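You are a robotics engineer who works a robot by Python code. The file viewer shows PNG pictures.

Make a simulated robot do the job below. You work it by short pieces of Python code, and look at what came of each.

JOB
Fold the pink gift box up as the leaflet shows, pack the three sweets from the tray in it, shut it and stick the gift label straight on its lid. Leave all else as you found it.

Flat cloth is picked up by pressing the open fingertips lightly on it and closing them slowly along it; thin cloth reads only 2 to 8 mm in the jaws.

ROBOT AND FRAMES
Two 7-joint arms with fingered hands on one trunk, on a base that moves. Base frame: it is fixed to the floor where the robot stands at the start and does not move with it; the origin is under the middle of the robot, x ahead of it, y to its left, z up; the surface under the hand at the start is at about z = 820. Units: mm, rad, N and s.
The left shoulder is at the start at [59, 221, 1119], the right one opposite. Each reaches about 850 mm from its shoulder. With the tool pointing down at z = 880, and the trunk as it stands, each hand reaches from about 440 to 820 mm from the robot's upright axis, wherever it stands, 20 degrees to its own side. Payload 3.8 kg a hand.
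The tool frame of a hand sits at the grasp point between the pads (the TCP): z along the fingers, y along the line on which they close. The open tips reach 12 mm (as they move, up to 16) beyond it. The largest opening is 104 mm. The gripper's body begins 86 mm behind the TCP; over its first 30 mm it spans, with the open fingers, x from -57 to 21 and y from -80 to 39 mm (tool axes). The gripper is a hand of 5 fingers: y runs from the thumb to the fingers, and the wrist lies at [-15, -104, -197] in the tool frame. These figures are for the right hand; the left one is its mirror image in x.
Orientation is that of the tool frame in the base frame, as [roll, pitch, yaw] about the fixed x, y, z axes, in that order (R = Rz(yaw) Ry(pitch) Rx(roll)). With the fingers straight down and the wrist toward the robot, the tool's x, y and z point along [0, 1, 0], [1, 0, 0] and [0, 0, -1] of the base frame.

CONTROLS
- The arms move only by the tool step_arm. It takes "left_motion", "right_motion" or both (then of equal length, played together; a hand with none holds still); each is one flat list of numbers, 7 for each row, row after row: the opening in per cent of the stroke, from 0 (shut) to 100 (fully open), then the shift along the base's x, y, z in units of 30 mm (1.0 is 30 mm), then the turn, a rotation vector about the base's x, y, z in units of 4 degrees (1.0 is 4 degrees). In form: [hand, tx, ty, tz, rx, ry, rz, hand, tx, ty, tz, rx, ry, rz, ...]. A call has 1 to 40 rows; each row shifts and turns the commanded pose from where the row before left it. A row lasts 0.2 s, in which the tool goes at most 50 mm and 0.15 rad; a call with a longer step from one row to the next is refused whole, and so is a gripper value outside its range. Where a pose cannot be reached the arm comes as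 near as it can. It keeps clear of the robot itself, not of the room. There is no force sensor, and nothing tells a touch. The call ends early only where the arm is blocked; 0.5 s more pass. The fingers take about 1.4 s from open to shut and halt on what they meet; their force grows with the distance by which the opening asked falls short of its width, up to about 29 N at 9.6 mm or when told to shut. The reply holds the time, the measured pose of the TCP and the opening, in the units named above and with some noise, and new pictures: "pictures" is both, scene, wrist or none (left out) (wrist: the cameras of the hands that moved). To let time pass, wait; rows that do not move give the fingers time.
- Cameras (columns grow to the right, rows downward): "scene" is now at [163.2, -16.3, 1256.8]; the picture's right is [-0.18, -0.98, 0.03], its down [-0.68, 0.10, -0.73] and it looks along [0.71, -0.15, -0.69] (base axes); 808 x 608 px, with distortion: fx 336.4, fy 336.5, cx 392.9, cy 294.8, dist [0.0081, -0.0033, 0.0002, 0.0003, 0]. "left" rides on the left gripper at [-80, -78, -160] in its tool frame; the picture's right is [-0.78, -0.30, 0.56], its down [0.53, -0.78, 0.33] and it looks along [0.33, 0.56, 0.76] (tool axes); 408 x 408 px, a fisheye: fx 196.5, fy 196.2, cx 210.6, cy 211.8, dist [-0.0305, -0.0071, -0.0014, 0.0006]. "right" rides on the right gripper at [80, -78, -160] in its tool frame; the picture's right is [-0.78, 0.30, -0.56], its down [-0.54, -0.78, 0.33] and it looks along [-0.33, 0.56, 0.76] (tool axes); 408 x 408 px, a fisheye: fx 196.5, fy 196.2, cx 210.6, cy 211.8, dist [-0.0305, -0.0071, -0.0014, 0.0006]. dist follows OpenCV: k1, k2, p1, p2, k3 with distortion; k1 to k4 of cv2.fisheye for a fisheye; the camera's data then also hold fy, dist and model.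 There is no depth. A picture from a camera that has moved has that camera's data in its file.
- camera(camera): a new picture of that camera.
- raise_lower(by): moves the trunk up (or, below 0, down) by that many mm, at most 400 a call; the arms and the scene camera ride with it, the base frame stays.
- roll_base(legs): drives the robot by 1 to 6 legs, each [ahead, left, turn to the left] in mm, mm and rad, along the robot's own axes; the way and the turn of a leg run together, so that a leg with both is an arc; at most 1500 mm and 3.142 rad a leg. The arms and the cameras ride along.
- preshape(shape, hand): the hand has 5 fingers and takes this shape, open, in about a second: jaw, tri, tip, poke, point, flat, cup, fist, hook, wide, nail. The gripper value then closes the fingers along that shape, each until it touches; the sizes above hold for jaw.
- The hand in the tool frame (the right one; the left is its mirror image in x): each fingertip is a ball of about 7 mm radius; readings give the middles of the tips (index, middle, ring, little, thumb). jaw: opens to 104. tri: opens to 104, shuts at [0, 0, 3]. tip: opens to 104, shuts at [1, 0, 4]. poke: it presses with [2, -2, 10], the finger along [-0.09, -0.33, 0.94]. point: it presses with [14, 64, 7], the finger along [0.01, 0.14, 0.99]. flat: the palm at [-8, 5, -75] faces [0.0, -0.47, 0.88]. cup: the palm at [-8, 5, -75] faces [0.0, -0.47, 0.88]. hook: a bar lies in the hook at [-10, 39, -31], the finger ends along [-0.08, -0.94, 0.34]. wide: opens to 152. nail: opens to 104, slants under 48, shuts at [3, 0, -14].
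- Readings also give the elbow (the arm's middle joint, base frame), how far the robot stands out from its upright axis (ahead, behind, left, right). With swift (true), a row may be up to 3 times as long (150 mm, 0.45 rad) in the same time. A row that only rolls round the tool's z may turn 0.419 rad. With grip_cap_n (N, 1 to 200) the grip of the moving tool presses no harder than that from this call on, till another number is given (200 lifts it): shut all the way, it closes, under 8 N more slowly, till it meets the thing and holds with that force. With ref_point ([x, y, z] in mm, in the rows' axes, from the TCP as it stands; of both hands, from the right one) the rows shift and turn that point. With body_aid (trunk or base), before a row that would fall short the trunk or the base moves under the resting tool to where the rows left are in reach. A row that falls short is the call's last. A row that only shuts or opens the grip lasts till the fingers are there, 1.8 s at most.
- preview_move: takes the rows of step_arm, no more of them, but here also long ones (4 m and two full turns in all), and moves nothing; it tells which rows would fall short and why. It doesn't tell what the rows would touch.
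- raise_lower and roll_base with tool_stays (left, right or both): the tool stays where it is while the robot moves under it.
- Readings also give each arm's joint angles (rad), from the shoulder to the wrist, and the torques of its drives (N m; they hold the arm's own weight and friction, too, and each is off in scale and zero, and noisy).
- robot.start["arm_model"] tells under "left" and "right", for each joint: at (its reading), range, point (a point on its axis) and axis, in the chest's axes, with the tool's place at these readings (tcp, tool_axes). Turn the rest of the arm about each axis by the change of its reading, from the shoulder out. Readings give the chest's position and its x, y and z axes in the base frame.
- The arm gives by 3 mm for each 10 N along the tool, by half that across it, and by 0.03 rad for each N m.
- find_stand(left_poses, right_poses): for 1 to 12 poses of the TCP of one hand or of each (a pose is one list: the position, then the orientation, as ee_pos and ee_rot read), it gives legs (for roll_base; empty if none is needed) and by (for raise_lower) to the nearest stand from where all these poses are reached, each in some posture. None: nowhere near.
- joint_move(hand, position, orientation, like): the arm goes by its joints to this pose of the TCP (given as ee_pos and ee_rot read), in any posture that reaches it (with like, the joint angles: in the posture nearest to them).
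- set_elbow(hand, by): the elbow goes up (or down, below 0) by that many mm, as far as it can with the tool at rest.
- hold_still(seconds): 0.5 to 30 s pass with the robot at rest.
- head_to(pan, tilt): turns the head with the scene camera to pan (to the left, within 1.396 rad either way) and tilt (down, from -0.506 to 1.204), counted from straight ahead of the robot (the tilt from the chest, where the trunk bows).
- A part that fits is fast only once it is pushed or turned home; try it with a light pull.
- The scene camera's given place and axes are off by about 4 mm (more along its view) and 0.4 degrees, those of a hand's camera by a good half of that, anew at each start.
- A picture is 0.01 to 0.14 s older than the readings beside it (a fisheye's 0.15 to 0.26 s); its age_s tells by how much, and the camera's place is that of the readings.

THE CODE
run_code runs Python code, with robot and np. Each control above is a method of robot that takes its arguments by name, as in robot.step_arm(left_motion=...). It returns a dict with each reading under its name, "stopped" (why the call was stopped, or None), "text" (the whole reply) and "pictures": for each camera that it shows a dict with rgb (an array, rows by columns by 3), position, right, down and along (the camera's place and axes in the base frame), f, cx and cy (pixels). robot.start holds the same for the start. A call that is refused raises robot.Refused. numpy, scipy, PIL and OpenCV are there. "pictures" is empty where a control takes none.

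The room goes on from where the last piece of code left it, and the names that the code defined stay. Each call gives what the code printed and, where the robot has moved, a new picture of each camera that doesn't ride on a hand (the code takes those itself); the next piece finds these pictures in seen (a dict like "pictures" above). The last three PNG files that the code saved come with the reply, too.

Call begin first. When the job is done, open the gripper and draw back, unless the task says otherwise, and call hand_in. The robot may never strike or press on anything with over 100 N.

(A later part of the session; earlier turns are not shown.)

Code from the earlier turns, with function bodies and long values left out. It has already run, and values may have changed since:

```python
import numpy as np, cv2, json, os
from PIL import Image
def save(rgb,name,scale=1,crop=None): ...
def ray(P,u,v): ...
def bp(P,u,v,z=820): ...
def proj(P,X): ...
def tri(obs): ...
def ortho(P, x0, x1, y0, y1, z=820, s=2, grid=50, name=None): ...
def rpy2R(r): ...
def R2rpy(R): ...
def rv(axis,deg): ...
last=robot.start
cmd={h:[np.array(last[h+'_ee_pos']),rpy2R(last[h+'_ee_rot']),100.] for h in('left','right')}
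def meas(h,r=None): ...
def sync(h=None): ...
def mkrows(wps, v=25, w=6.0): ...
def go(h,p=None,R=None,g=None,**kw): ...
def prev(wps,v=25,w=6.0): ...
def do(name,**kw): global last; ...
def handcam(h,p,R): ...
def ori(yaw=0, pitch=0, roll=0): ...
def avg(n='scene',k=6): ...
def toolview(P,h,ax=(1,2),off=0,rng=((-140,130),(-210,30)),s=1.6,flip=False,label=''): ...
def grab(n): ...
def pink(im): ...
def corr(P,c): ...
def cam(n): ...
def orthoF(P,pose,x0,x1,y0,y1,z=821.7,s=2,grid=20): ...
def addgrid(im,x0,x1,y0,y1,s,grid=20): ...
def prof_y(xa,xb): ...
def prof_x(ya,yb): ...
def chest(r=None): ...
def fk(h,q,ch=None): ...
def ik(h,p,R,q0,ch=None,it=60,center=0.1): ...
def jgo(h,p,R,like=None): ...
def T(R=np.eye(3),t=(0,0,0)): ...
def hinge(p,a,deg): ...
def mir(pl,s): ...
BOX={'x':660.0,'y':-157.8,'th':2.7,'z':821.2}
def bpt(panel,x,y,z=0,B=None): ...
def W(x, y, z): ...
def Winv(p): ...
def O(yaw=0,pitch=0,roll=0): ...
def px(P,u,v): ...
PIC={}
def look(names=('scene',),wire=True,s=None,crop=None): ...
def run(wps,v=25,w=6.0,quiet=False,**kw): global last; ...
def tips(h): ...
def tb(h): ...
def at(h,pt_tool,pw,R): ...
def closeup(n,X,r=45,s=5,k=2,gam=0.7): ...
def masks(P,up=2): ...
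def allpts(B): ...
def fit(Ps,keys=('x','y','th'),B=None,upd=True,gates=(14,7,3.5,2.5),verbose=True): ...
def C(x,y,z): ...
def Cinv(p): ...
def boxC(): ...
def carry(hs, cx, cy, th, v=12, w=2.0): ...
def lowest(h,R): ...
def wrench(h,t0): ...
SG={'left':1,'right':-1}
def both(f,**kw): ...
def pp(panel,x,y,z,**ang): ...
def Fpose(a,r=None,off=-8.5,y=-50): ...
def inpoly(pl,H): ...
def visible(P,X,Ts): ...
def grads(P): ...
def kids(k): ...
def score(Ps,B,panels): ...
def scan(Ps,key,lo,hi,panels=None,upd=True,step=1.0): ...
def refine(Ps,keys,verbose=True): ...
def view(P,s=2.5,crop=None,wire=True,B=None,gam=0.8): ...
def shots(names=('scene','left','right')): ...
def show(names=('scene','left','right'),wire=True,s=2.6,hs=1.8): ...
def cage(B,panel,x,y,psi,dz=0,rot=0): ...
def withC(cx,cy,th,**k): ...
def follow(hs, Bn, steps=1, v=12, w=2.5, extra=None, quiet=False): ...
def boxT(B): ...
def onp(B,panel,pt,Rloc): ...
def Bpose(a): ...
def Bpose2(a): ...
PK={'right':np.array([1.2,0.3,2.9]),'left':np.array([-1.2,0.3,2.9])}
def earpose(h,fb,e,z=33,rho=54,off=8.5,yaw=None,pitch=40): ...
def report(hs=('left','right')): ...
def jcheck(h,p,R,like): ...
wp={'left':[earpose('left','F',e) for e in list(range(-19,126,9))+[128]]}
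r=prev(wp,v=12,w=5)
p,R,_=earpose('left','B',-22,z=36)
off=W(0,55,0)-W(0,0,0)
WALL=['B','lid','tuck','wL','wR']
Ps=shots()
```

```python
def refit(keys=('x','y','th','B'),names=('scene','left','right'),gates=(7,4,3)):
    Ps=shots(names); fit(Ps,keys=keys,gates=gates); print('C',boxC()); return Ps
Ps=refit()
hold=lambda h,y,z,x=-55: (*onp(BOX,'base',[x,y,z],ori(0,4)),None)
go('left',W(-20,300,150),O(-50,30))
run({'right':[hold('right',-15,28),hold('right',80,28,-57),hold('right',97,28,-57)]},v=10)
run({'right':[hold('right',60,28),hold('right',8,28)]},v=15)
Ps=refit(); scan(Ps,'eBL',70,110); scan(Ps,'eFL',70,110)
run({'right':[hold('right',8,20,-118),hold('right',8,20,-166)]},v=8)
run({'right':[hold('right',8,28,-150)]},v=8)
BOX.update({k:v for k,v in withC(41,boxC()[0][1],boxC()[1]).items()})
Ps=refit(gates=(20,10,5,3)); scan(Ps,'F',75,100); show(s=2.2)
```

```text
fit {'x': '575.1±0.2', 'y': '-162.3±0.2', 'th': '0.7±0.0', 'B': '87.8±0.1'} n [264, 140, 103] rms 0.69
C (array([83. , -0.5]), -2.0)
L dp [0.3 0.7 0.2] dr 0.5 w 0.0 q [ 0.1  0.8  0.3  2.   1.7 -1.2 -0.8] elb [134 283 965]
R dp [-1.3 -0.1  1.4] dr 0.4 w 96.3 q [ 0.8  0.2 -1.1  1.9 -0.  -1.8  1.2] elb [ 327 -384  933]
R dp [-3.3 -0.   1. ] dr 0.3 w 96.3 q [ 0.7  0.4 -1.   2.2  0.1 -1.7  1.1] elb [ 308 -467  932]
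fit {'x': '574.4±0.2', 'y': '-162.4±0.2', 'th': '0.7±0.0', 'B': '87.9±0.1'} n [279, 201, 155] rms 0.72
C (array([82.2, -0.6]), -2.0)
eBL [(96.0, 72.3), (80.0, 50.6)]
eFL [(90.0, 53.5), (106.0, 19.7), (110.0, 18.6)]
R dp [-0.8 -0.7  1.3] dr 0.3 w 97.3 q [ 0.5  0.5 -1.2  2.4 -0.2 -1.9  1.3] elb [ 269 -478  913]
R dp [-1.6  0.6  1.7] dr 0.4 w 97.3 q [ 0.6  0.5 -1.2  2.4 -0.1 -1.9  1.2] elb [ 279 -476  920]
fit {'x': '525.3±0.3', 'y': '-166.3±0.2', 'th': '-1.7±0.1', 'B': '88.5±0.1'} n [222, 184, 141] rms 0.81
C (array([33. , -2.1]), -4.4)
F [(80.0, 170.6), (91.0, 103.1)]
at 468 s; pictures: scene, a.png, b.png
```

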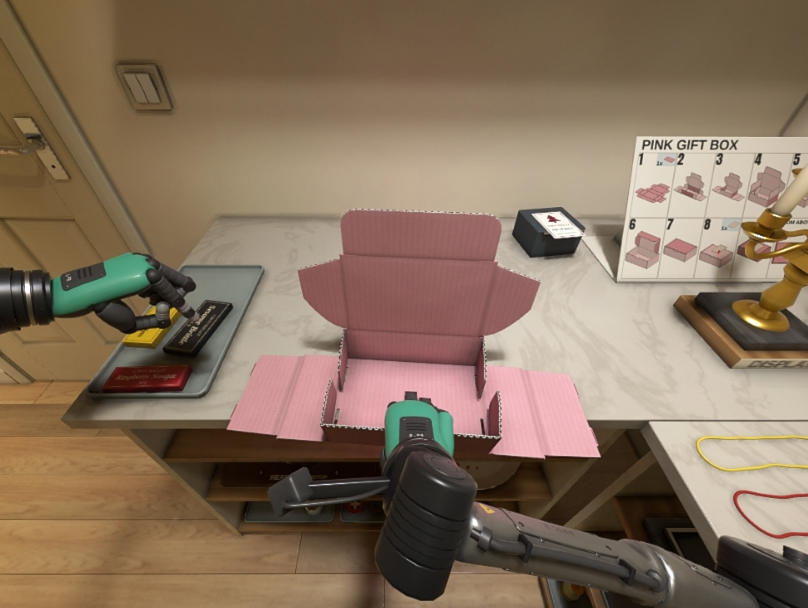

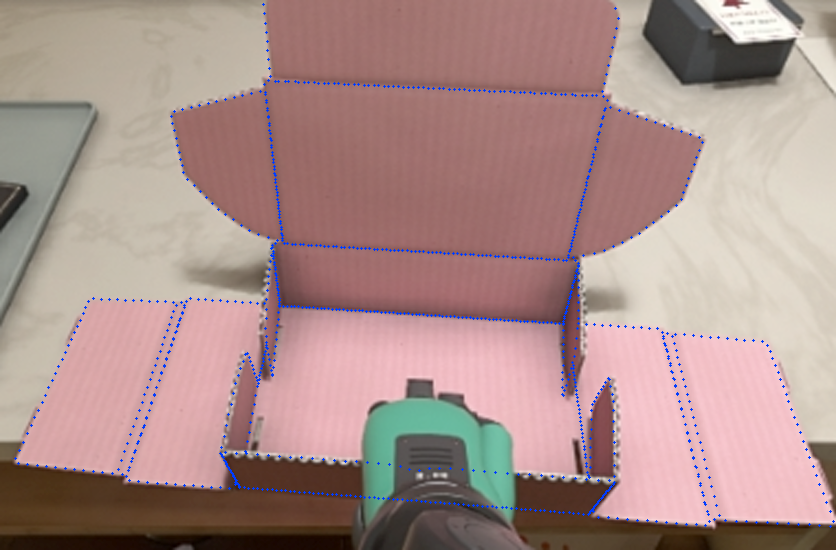

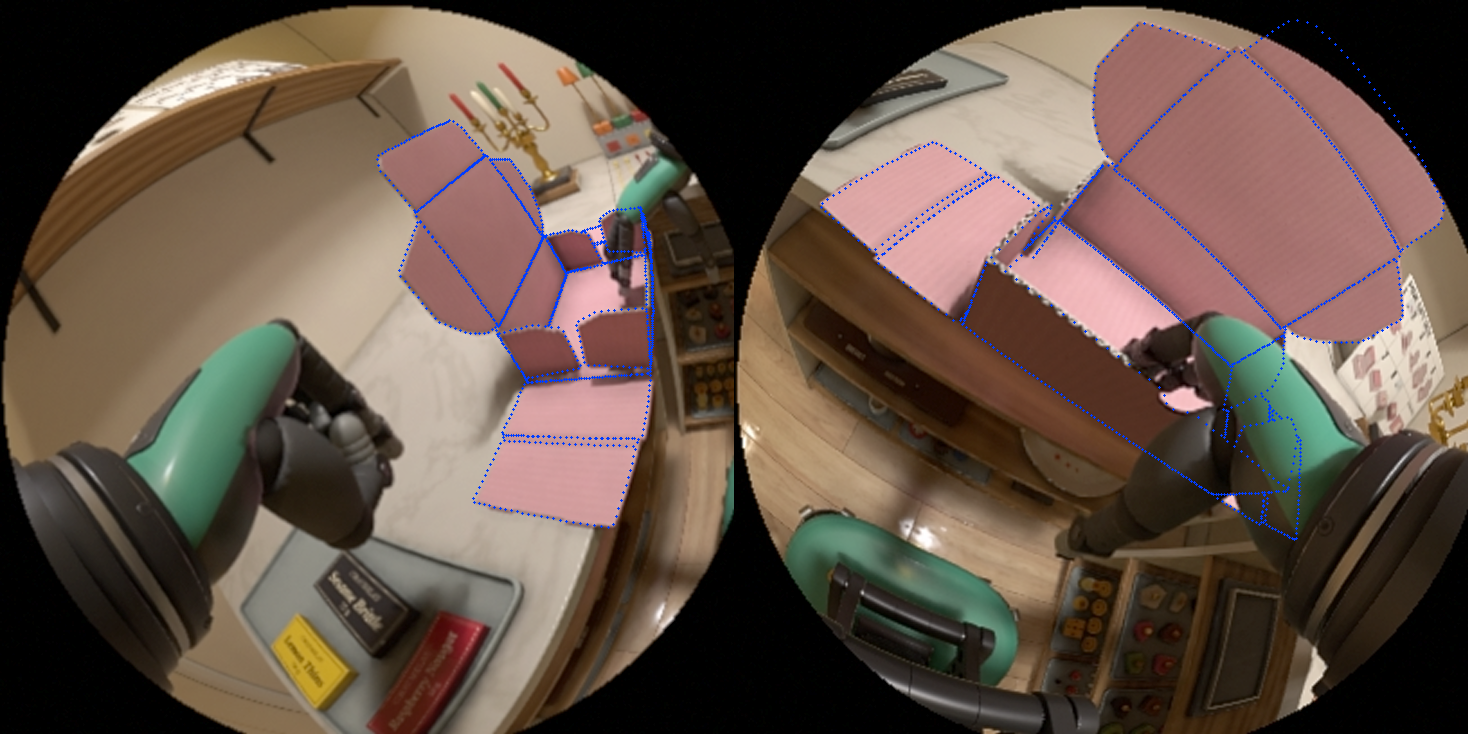

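```python
do('roll_base',legs=[[-60,0,0]],tool_stays='both')
do('preshape',shape='flat',hand='left'); cmd['left'][2]=100
run({'right':[hold('right',8,30,-100),hold('right',-30,25,-60),hold('right',-30,9,-60)]},v=12)
run({'right':[hold('right',-30,8,-41),hold('right',-30,2,-41)]},v=5)
print(tb('right')[:2],last['left_fingertips'])
MID={'left':np.array([10.9,106,-19.]),'right':np.array([-10.9,106,-19.])}
def flatpose(h,a,ins=20,r=58,off=-9,lag=0.25):
    s=SG[h]; n='L' if s>0 else 'R'
    p=pp('O'+n,-75+ins,s*(115.7+r),off,**{'O'+n:a})
    R=rv([0,0,1],BOX['th'])@rv([s,0,0],a*(1-lag))@ori(-s*30,27)
    return (at(h,MID[h],p,R),R,None)
p,R,_=flatpose('left',0,ins=-35,off=-16)
run({'left':[(p+[0,0,110],R,None),(p,R,None)]},v=20)
Ps=refit(); scan(Ps,'F',75,100); print(tb('left')); show(s=2.2)
```

```text
R dp [-0.6  0.4 -1.1] dr 0.4 w 97.3 q [ 0.6  0.5 -1.   2.2  0.1 -1.6  1.1] elb [ 227 -500  934]
R dp [ 0.1 -0.2  6.4] dr 0.7 w 95.9 q [ 0.6  0.5 -1.   2.1  0.1 -1.6  1.1] elb [ 235 -497  935]
[[ 18.6 -24.5  11.2]
 [ 18.8 -41.9  10.9]] [[-10.6, 93.0, -20.6], [11.0, 106.2, -19.7], [32.6, 96.5, -23.4], [55.4, 74.6, -35.5], [-40.1, 57.0, -46.4]]
NOTE ['left hand out of reach, approached as far as the arm can: row 13 (row 13: joint 4 at its end (1 is at the shoulder); short by 11.0 mm and 0.017 rad)']
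STOPPED None
L dp [  8.7   4.6 111.4] dr 1.2 w 0.0 q [-0.7  0.4  0.3  2.5  1.2 -0.7 -0.8] elb [-124  178  968]
Traceback (most recent call last):
  File "code54", line 14, in <module>
    run({'left':[(p+[0,0,110],R,None),(p,R,None)]},v=20)
    ~~~^^^^^^^^^^^^^^^^^^^^^^^^^^^^^^^^^^^^^^^^^^^^^^^^^
  File "code14", line 100, in run
    raise RuntimeError('move ended early')
RuntimeError: move ended early
at 480 s; pictures: scene
```

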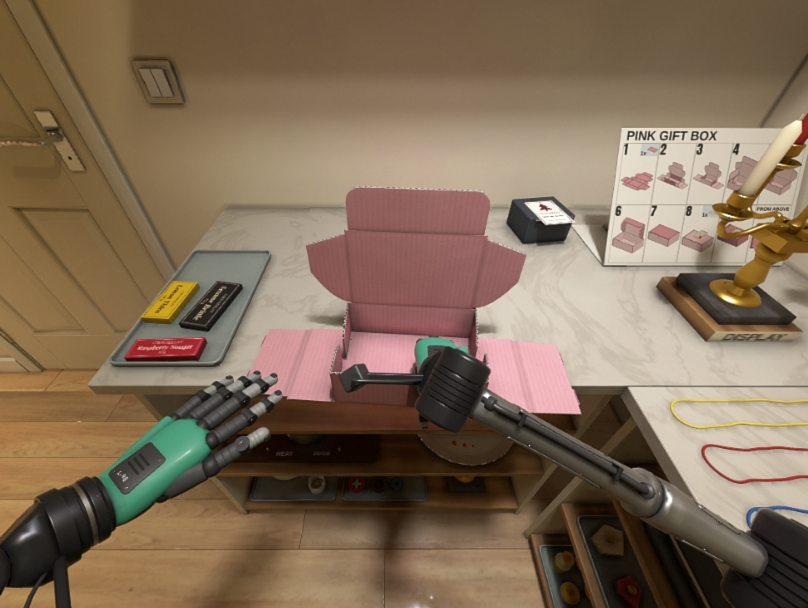

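```python
def flatpose(h,a,ins=20,r=58,off=-9,lag=0.25,yaw=24):
    s=SG[h]; n='L' if s>0 else 'R'
    p=pp('O'+n,-75+ins,s*(115.7+r),off,**{'O'+n:a})
    R=rv([0,0,1],BOX['th'])@rv([s,0,0],a*(1-lag))@ori(-s*yaw,27)
    return (at(h,MID[h],p,R),R,None)
Ps=refit(); scan(Ps,'F',75,100)
run({'left':[flatpose('left',0,ins=-22,off=40,yaw=28),flatpose('left',0,ins=-22,off=-15)]},v=15)
run({'left':[flatpose('left',0,ins=14,off=-15)]},v=8)
print(np.array([Cinv(t) for t in tips('left')]).round())
Ps=refit(); show(s=2.2)
```

```text
fit {'x': '529.4±0.3', 'y': '-166.2±0.2', 'th': '-1.6±0.1', 'B': '88.7±0.1'} n [230, 112, 76] rms 0.78
C (array([37.1, -2.2]), -4.3)
F [(90.0, 142.6)]
L dp [-0.4  0.9 -0.7] dr 0.3 w 0.0 q [-0.7  0.3  0.1  2.2  1.1 -0.5 -1. ] elb [-119  145  948]
L dp [0.2 0.1 1.1] dr 0.3 w 0.0 q [-0.6  0.3  0.1  2.2  1.  -0.6 -0.9] elb [-91 137 924]
[[-32. 162. -17.]
 [-11. 175. -13.]
 [ -9. 199. -13.]
 [-19. 232. -10.]
 [-84. 157. -11.]]
fit {'x': '530.2±0.3', 'y': '-165.3±0.2', 'th': '-1.9±0.1', 'B': '88.8±0.1'} n [233, 126, 79] rms 0.81
C (array([38. , -1.4]), -4.6)
at 489 s; pictures: scene, a.png, b.png
```

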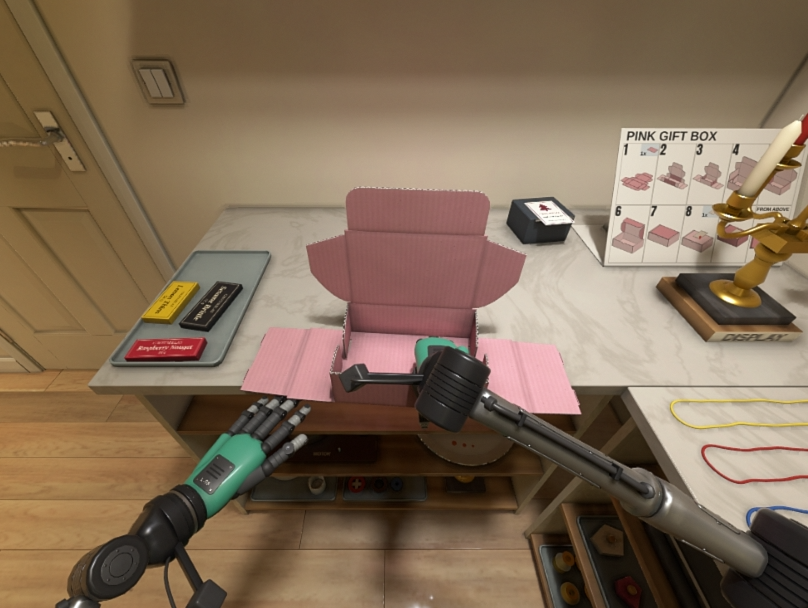

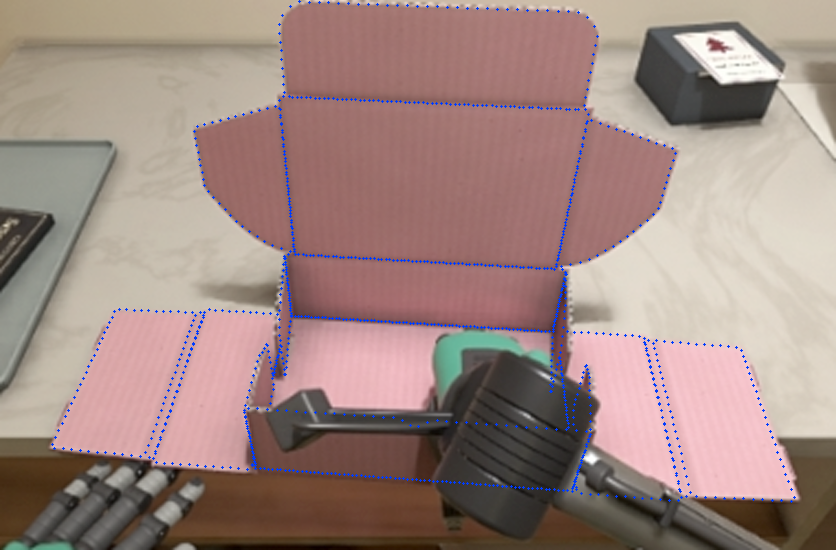

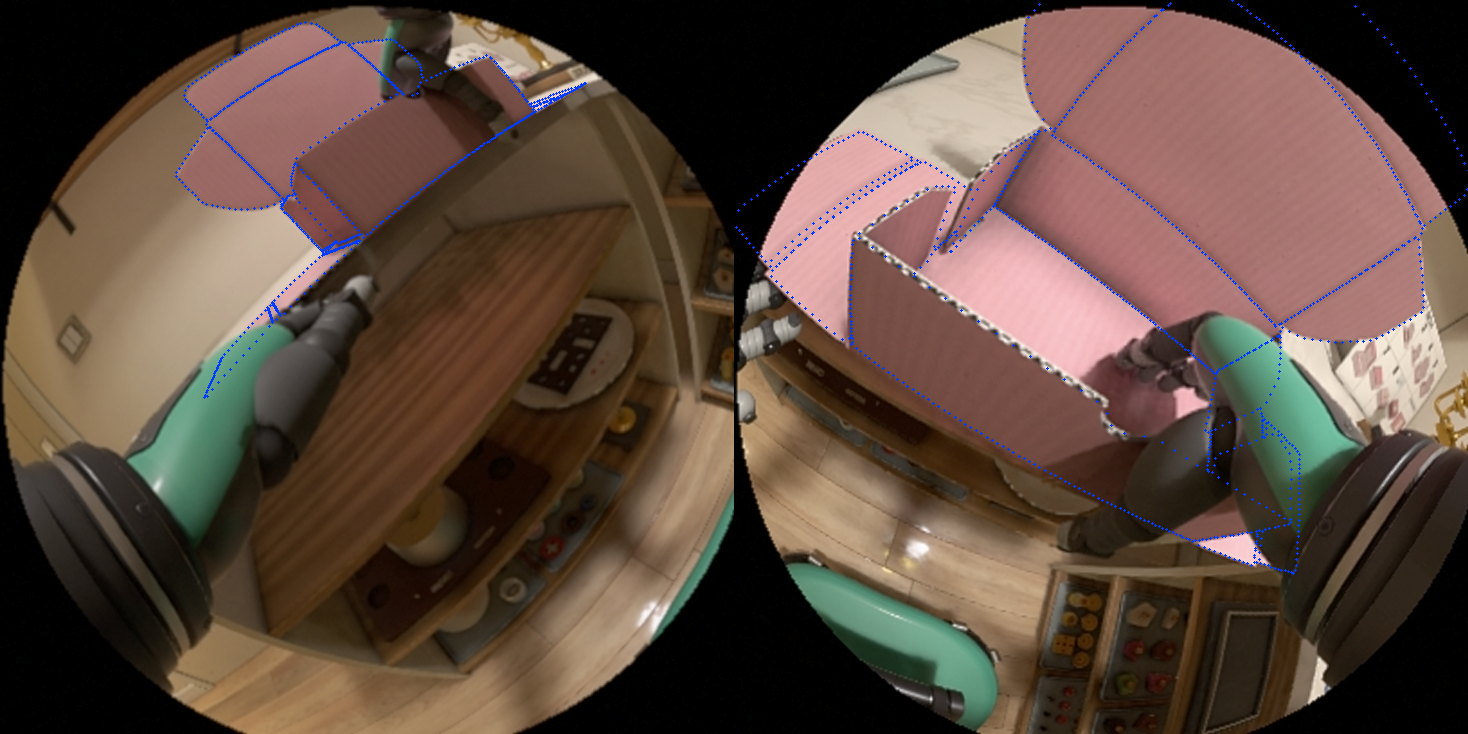

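```python
wp=[flatpose('left',0,ins=10,off=-14)]+[flatpose('left',a,ins=11) for a in (5,12,20)]+[flatpose('left',a,ins=i) for a,i in ((28,15),(36,20),(45,24))]
run({'left':wp},v=8,w=4); BOX['OL']=42
Ps=refit(); scan(Ps,'OL',20,60); im1=view(PIC['scene'],s=1.8)
if BOX['OL']>33:
    run({'left':[flatpose('left',a,ins=24) for a in (53,61,69,77,85,90)]},v=8,w=4); BOX['OL']=85
    Ps=refit(); scan(Ps,'OL',60,100)
show(('left','right')); Image.fromarray(np.hstack([im1,view(PIC['scene'],s=1.8)])).save('a.png')
```

```text
L dp [2.  1.4 0.4] dr 0.2 w 0.0 q [-0.5  0.2 -0.1  2.5  0.1 -0.9 -0.6] elb [-70 115 908]
fit {'x': '535.1±0.5', 'y': '-167.4±0.3', 'th': '-4.7±0.1', 'B': '89.0±0.2'} n [221, 69, 69] rms 1.01
C (array([42.8, -3.7]), -7.4)
OL [(44.0, 133.3), (60.0, 38.0), (22.0, 33.8)]
L dp [1.8 1.8 0.5] dr 0.5 w 0.0 q [-0.2  0.2 -0.5  2.5 -0.6 -1.2 -0.7] elb [-12 114 882]
fit {'x': '532.0±0.6', 'y': '-168.1±0.3', 'th': '-3.9±0.1', 'B': '88.5±0.2'} n [166, 33, 40] rms 0.75
C (array([39.7, -4.3]), -6.6)
OL [(96.0, 208.3), (92.0, 176.0), (83.0, 62.1)]
at 501 s; pictures: scene, b.png, a.png
```

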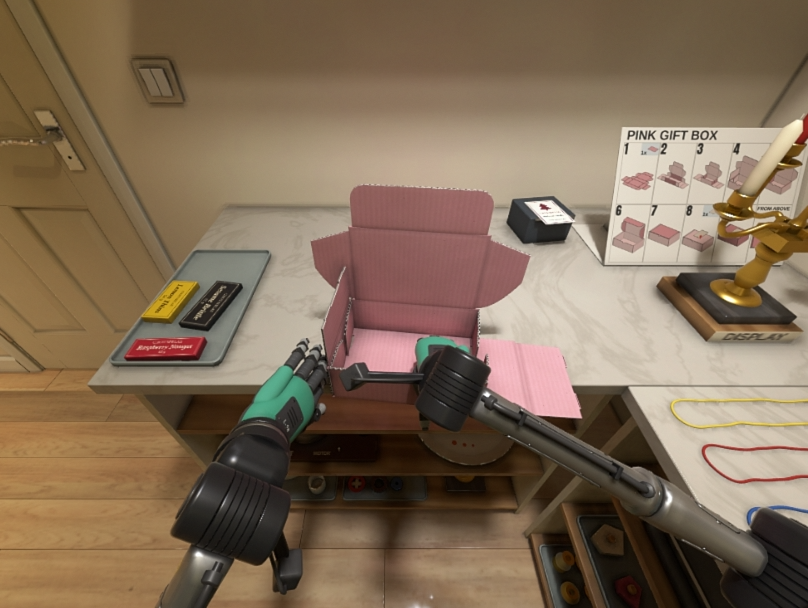

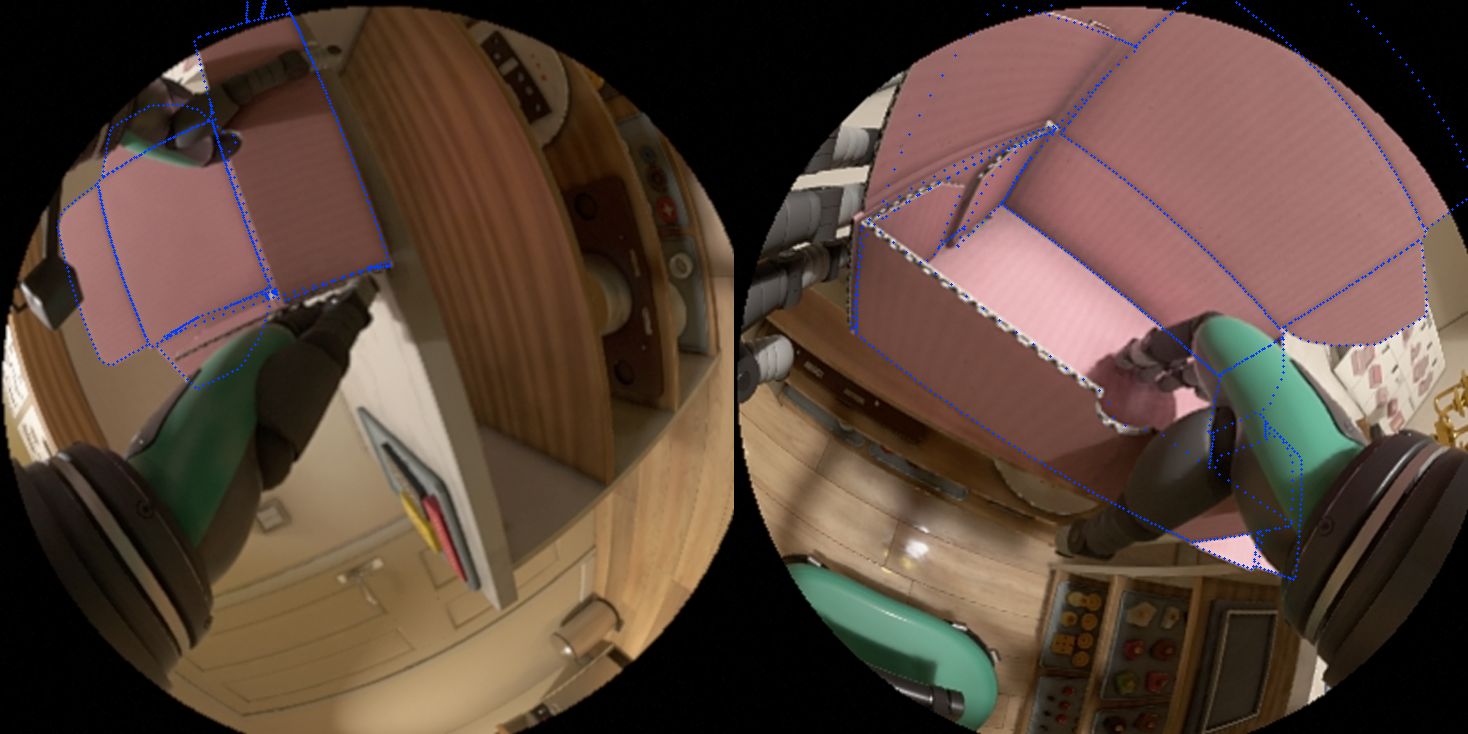

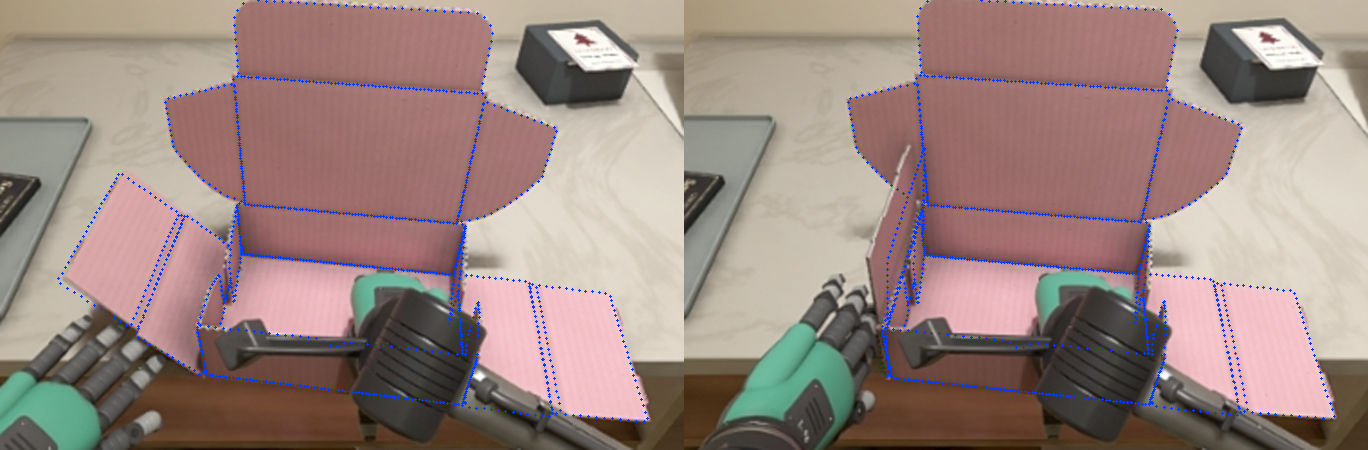

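```python
BOX['OL']=89
run({'left':[flatpose('left',a,ins=22) for a in (80,68,56,48)]+[flatpose('left',46,ins=-15,r=75,off=-20)]},v=10,w=4)
go('left',W(-70,260,110),O(-35,25),v=20)
go('left',W(-15,300,150),O(-75,25),v=20)
do('preshape',shape='jaw',hand='left'); cmd['left'][2]=100
run({'right':[hold('right',-35,8,-48),hold('right',-35,4,-52)]},v=5)
BOX['OL']=58; Ps=shots(); scan(Ps,'OL',40,90); Ps=refit(keys=('x','y','th','B','OL')); scan(Ps,'F',75,100,panels=['F']); scan(Ps,'eFL',75,115); scan(Ps,'eBL',75,115); show(s=2.2)
```

```text
NOTE ['left hand out of reach, approached as far as the arm can: row 3 (row 3: joint 4 at its end (1 is at the shoulder); short by 5.0 mm and 0.052 rad)']
STOPPED None
L dp [ 36.6 -38.9  42.6] dr 25.6 w 0.0 q [-0.3  0.2 -0.4  2.5 -0.5 -1.2 -0.6] elb [-33 117 890]
Traceback (most recent call last):
  File "code57", line 3, in <module>
    run({'left':[flatpose('left',a,ins=22) for a in (80,68,56,48)]+[flatpose('left',46,ins=-15,r=75,off=-20)]},v=10,w=4)
    ~~~^^^^^^^^^^^^^^^^^^^^^^^^^^^^^^^^^^^^^^^^^^^^^^^^^^^^^^^^^^^^^^^^^^^^^^^^^^^^^^^^^^^^^^^^^^^^^^^^^^^^^^^^^^^^^^^^^
  File "code14", line 100, in run
    raise RuntimeError('move ended early')
RuntimeError: move ended early
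at 502 s; pictures: scene
```

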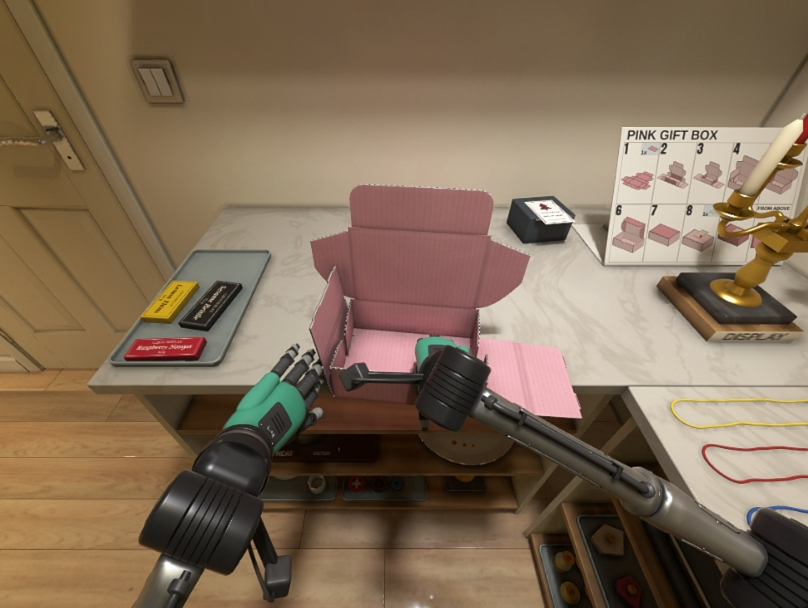

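```python
go('left',cmd['left'][0]+W(12,120,15)-W(0,0,0),v=12)
go('left',W(-20,330,130),O(-60,25),v=20)
do('preshape',shape='jaw',hand='left'); cmd['left'][2]=100
go('left',W(-15,300,150),O(-80,25),50,v=20)
run({'right':[hold('right',-35,8,-48),hold('right',-35,4,-52)]},v=5)
BOX['OL']=58; Ps=shots(); scan(Ps,'OL',40,90); Ps=refit(keys=('x','y','th','B','OL')); scan(Ps,'F',75,100,panels=['F']); scan(Ps,'eFL',75,115); scan(Ps,'eBL',75,115); show(s=2.2)
```

```text
NOTE ['left hand out of reach, approached as far as the arm can: row 2 (row 2: joint 4 at its end (1 is at the shoulder); short by 12.0 mm and 0.0 rad)']
STOPPED None
L dp [ -15.7 -107.5  -16.5] dr 0.3 w 0.0 q [-0.3  0.3 -0.4  2.5 -0.5 -1.2 -0.6] elb [-30 124 891]
Traceback (most recent call last):
  File "code58", line 2, in <module>
    go('left',cmd['left'][0]+W(12,120,15)-W(0,0,0),v=12)
    ~~^^^^^^^^^^^^^^^^^^^^^^^^^^^^^^^^^^^^^^^^^^^^^^^^^^
  File "code4", line 57, in go
    def go(h,p=None,R=None,g=None,**kw): return run({h:[(p,R,g)]},**kw)
                                                ~~~^^^^^^^^^^^^^^^^^^^^
  File "code14", line 100, in run
    raise RuntimeError('move ended early')
RuntimeError: move ended early
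at 502 s; pictures: scene
```

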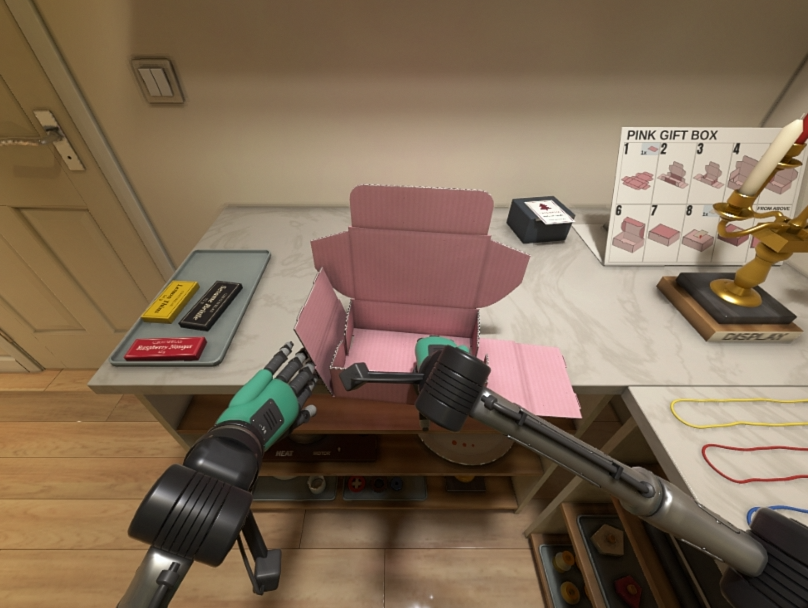

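```python
r=do('roll_base',legs=[[-45,0,0]],tool_stays='both'); report()
go('left',cmd['left'][0]+W(0,110,15)-W(0,0,0),v=12)
go('left',W(-20,330,130),O(-60,25),v=20)
do('preshape',shape='jaw',hand='left'); cmd['left'][2]=100
go('left',W(-15,300,150),O(-80,25),50,v=20)
run({'right':[hold('right',-35,8,-48),hold('right',-35,4,-52)]},v=5)
BOX['OL']=58; Ps=shots(); scan(Ps,'OL',40,90); Ps=refit(keys=('x','y','th','B','OL')); scan(Ps,'F',75,100,panels=['F']); scan(Ps,'eFL',75,115); scan(Ps,'eBL',75,115); show(s=2.2)
```

```text
L dp [-0.9 -1.   2.4] dr 0.2 w 0.0 q [-0.1  0.2 -0.3  2.4 -0.4 -1.2 -0.7] elb [-28 113 875]
R dp [ 0.3 -1.2  5.8] dr 1.1 w 100.1 q [ 0.7  0.5 -0.9  2.   0.1 -1.5  1.1] elb [ 210 -484  944]
L dp [ 1.1 -1.3  3.6] dr 0.2 w 0.0 q [-0.2  0.4  0.   2.4  0.  -1.1 -0.8] elb [-36 179 897]
L dp [-0.1 -0.8  0.9] dr 0.4 w 0.0 q [ 0.7  0.5  0.1  1.3  1.5 -1.7 -1.1] elb [180 223 972]
L dp [ 0.1 -0.5  1.5] dr 0.2 w 55.1 q [ 1.   0.5 -0.1  1.   1.6 -1.8 -1.3] elb [ 230  217 1022]
R dp [1.9 0.3 5.3] dr 1.1 w 103.9 q [ 0.7  0.5 -0.9  2.   0.1 -1.6  1.1] elb [ 207 -487  939]
OL [(90.0, 94.3), (58.0, 84.7), (67.0, 46.6)]
fit {'x': '535.8±0.5', 'y': '-168.7±0.3', 'th': '-4.0±0.1', 'B': '88.5±0.2', 'OL': '95.1±1.1'} n [181, 92, 41] rms 0.62
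C (array([43.4, -5. ]), -6.7)
F [(92.0, 37.2), (75.0, 4.2)]
eFL [(96.0, 29.5), (77.0, 11.6)]
eBL [(95.0, 50.6), (115.0, 16.4)]
at 514 s; pictures: scene, a.png, b.png
```

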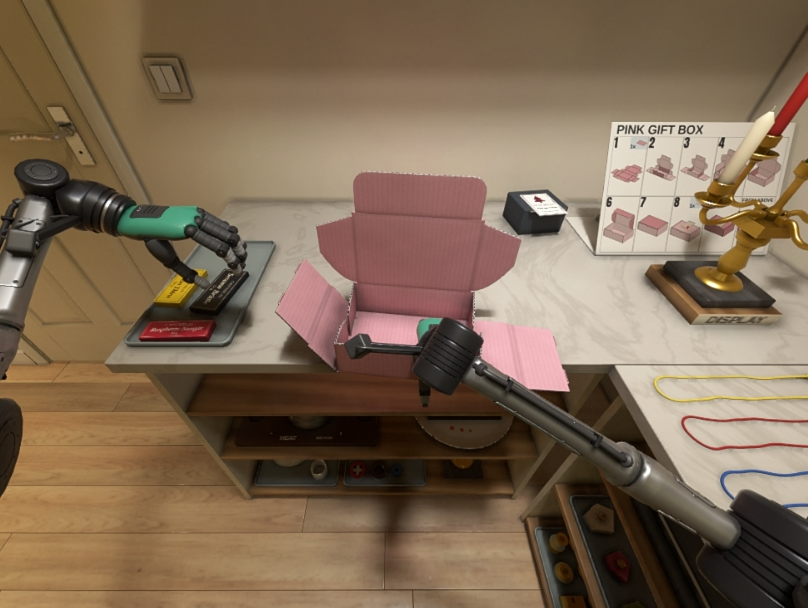

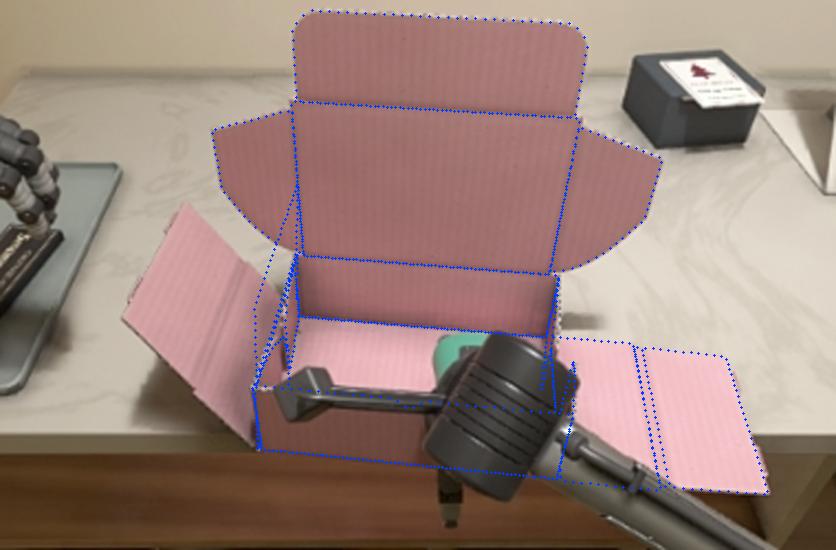

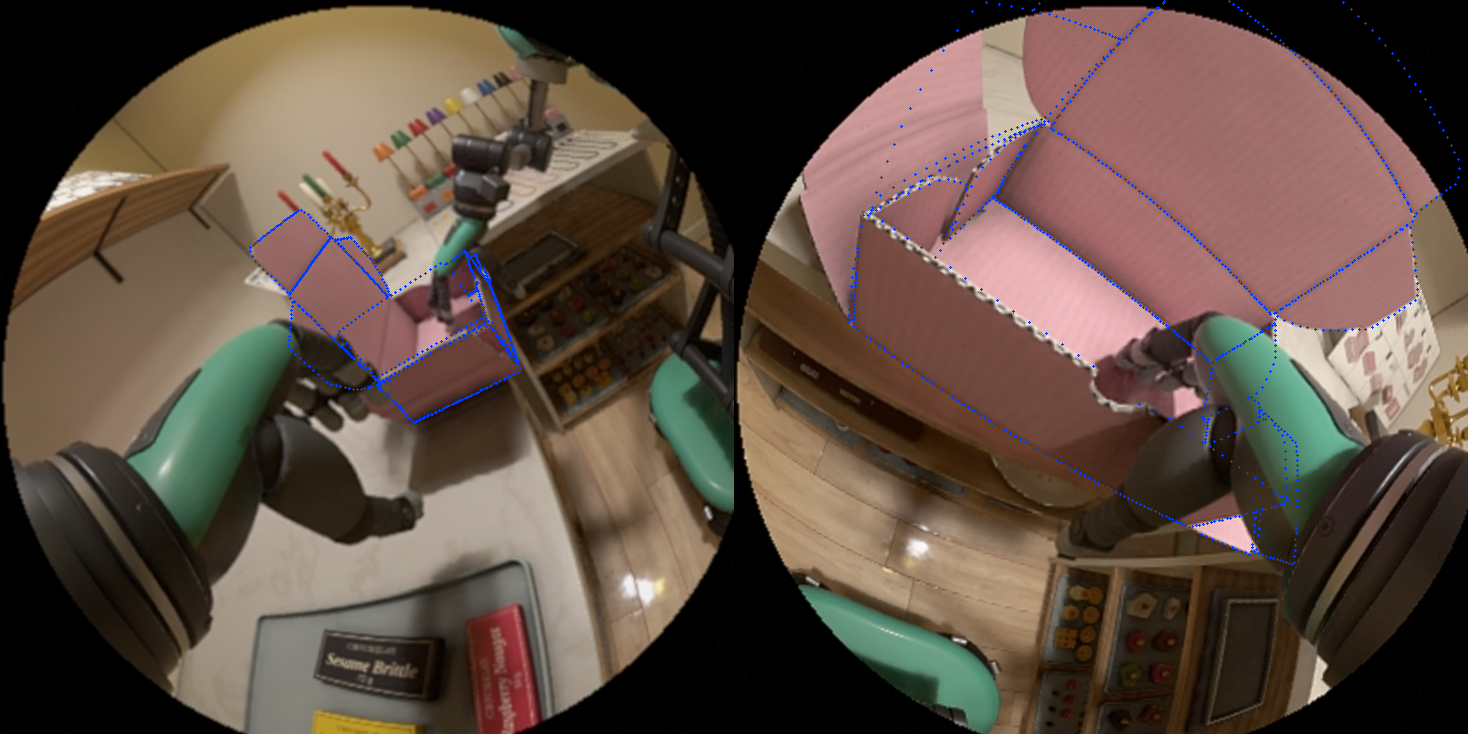

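```python
BOX['OL']=58; Ps=refit(keys=('x','y','th','B','OL'))
def shut(h,g=0,**kw):
    g0=cmd[h][2]; n=max(1,int(abs(g0-g)/12))
    run({h:[(cmd[h][0]+[0,0,0.01*(-1)**i],None,g0+(g-g0)*(i+1)/n) for i in range(n)]},quiet=True,**kw)
shut('left',8)
Rl=O(-88,0)
run({'left':[(W(-40,200,190),Rl,None),(W(-40,72,140),Rl,None),(W(-45,72,66),Rl,None)]},v=20)
run({'left':[(W(-62,72,66),Rl,None)]},v=4); print(tb('left')[[0,4]])
run({'left':[(W(-48,72,68),Rl,None),(W(-40,72,150),Rl,None),(W(-15,200,200),O(-85,25),None),(W(-12,290,160),O(-85,45),None)]},v=20)
Ps=refit(keys=('x','y','th','B','OL')); scan(Ps,'F',75,100,panels=['F']); scan(Ps,'eFL',75,115); scan(Ps,'eBL',75,115); show(('right','left'))
```

```text
fit {'x': '536.1±0.4', 'y': '-168.6±0.2', 'th': '-4.0±0.1', 'B': '88.7±0.1', 'OL': '57.8±0.3'} n [239, 104, 69] rms 0.58
C (array([43.7, -4.9]), -6.7)
L dp [-0.7 -0.6  1.6] dr 0.4 w 7.4 q [ 1.   0.4 -0.8  1.5  1.4 -1.5 -0.9] elb [ 242  174 1002]
L dp [ 0.7 -0.2  1.7] dr 0.5 w 7.4 q [ 1.   0.5 -0.8  1.6  1.4 -1.5 -0.9] elb [234 186 999]
[[-66.3  59.5  64.1]
 [-62.4  83.4  64.6]]
L dp [ 1.3 -1.6  1.9] dr 0.4 w 7.4 q [ 1.2  0.5 -0.3  0.6  1.9 -1.9 -1.6] elb [ 253  212 1057]
fit {'x': '535.9±0.4', 'y': '-168.7±0.2', 'th': '-4.1±0.1', 'B': '88.9±0.1', 'OL': '57.8±0.3'} n [239, 92, 66] rms 0.63
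C (array([43.5, -5. ]), -6.8)
F [(89.0, 30.5), (100.0, 9.4), (75.0, 0.9)]
eFL [(95.0, 31.3), (90.0, 31.2)]
eBL [(95.0, 55.8), (114.0, 23.0)]
at 526 s; pictures: scene, b.png
```

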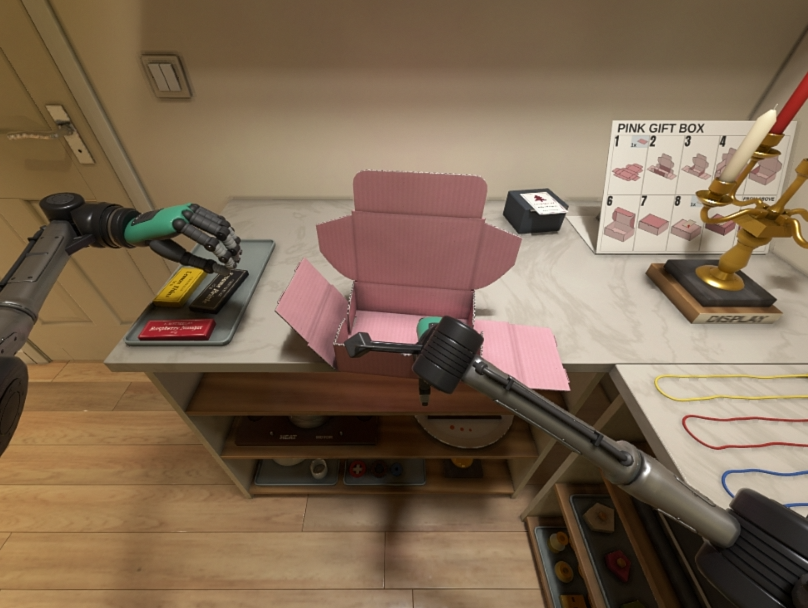

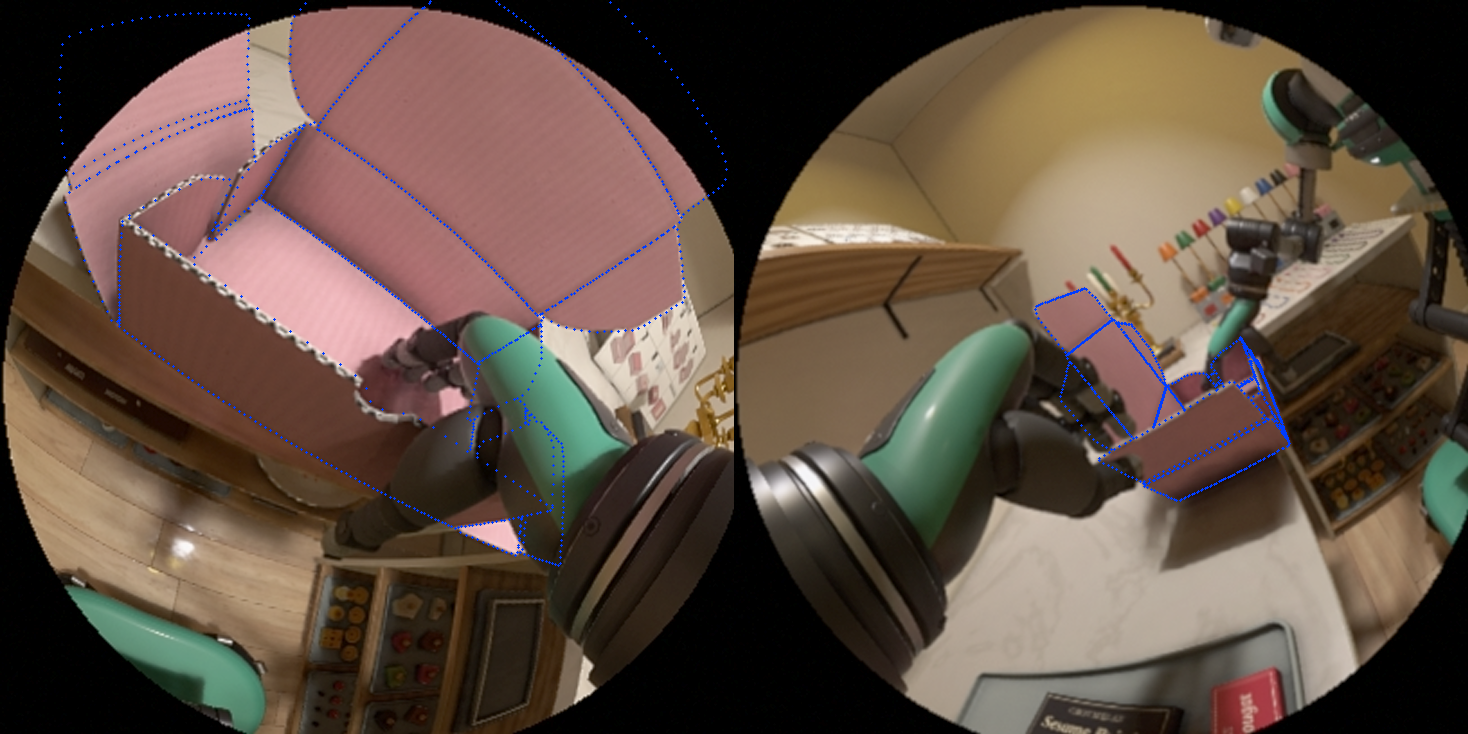

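```python
r=do('roll_base',legs=[[60,0,0]],tool_stays='both'); report()
def sidetip(Oa,phi,r,off=9,split=0.55):
    a=np.radians(Oa); b=a+np.radians(phi*split); c=a+np.radians(phi)
    d=lambda t:np.array([-np.cos(t),np.sin(t)]); n=lambda t:np.array([-np.sin(t),-np.cos(t)])
    return np.array([0,1.])+72.7*d(a)+7*d(b)+r*d(c)+off*n(c)
def jawpose(h,tip,thumb=None,pitch=None,g=None,x=-12,yaw=87):
    s=SG[h]; tip=np.array(tip,float)
    if thumb is not None:
        v=tip-np.array(thumb); pitch=np.degrees(np.arctan2(v[1],v[0])); g=np.clip((np.linalg.norm(v)/2-8)/0.52,0,100)
    R=O(-s*yaw,pitch); ty=8+0.52*g
    return (at(h,[0,ty,3.6],W(x,s*(115.7-tip[0]),tip[1]),R),R,float(g))
def rollA(h): return [jawpose(h,sidetip(a,f,55),pitch=p,g=g) for a,f,p,g in [(50,0,45,45),(58,0,45,45),(64,12,45,48),(72,22,46,52),(81,26,48,56),(90,30,50,62)]]
def rollB(h,phis,Oa=90):
    out=[]
    for f in phis:
        r=np.interp(f,[30,90,180],[55,47,50]); th=[np.interp(f,[45,90],[-16,-9]),np.interp(f,[45,90,135,180],[60,50,42,27])]
        out.append(jawpose(h,sidetip(Oa,f,r),th))
    return out
for w in rollB('left',range(45,181,15)): print(Winv(w[0]).round(),round(w[2]),end='; ')
r=prev({'left':rollA('left')+rollB('left',range(45,181,15))},v=25,w=8)
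```

```text
L dp [ 0.6 -1.1  1.4] dr 0.3 w 7.4 q [ 0.8  0.7 -0.2  1.1  2.1 -1.8 -1.4] elb [242 249 999]
R dp [ 1.7 -0.5  5.1] dr 1.2 w 103.9 q [ 0.6  0.5 -1.   2.2  0.  -1.7  1.2] elb [ 240 -502  929]
[-13. 109.  94.] 63; [-14. 103.  87.] 62; [-14.  99.  80.] 59; [-14.  96.  72.] 54; [-14.  94.  64.] 50; [-14.  95.  56.] 46; [-13.  97.  48.] 39; [-13. 101.  40.] 31; [-13. 106.  34.] 21; [-13. 112.  28.] 9; every row is in reach
left fingertips at the last pose, as now bent (base frame): [[526.0, -68.0, 844.0], [543.0, -67.0, 844.0], [559.0, -69.0, 848.0], [575.0, -73.0, 859.0], [532.0, -44.0, 849.0]]
at 528 s; pictures: scene
```

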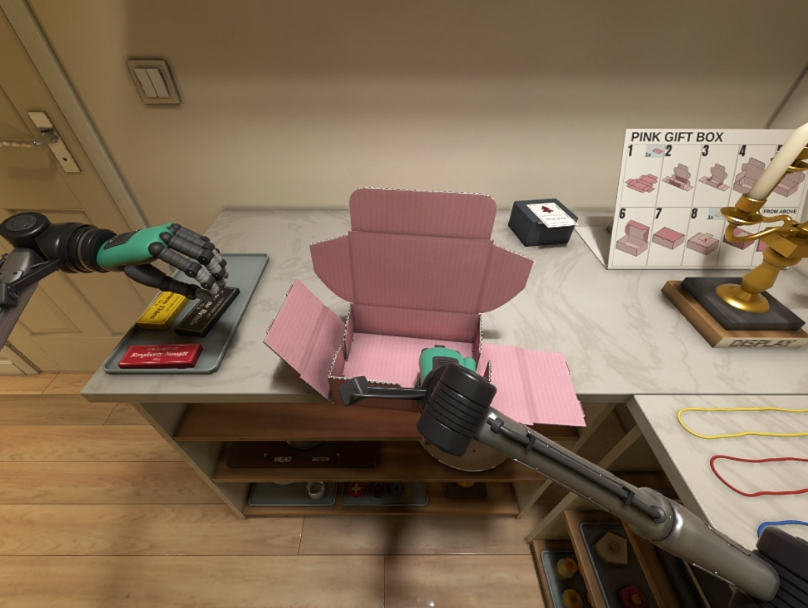

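```python
A=rollA('left'); p,R,g=A[0]
run({'left':[(p+W(0,35,5)-W(0,0,0),R,g)]},v=20)
run({'left':A+rollB('left',(45,))},v=8,w=4)
BOX.update(OL=88,bL=25,IL=20)
Ps=shots(); im1=view(PIC['scene'],s=1.8)
run({'left':rollB('left',(52,60,68,75,82,90))},v=8,w=4)
BOX.update(OL=90,bL=50,IL=40); print(tb('left')[[0,1,4]])
Ps=shots(); show(('left','right')); Image.fromarray(np.hstack([im1,view(PIC['scene'],s=1.8)])).save('a.png')
```

```text
L dp [ 1.3 -0.4  0.9] dr 0.4 w 44.1 q [ 0.8  0.6 -0.2  1.   2.  -1.8 -1.6] elb [247 227 979]
L dp [1.2 0.  1.4] dr 0.3 w 65.9 q [ 0.6  0.4 -0.3  1.4  2.  -1.5 -1.4] elb [221 178 927]
L dp [ 1.8 -0.1  1.2] dr 0.5 w 55.4 q [ 0.7  0.5 -0.4  1.5  1.8 -1.4 -1.2] elb [239 198 950]
[[-16.2  63.8  87.1]
 [  0.4  64.4  87.1]
 [-13.  125.3  51.5]]
at 537 s; pictures: scene, b.png, a.png
```

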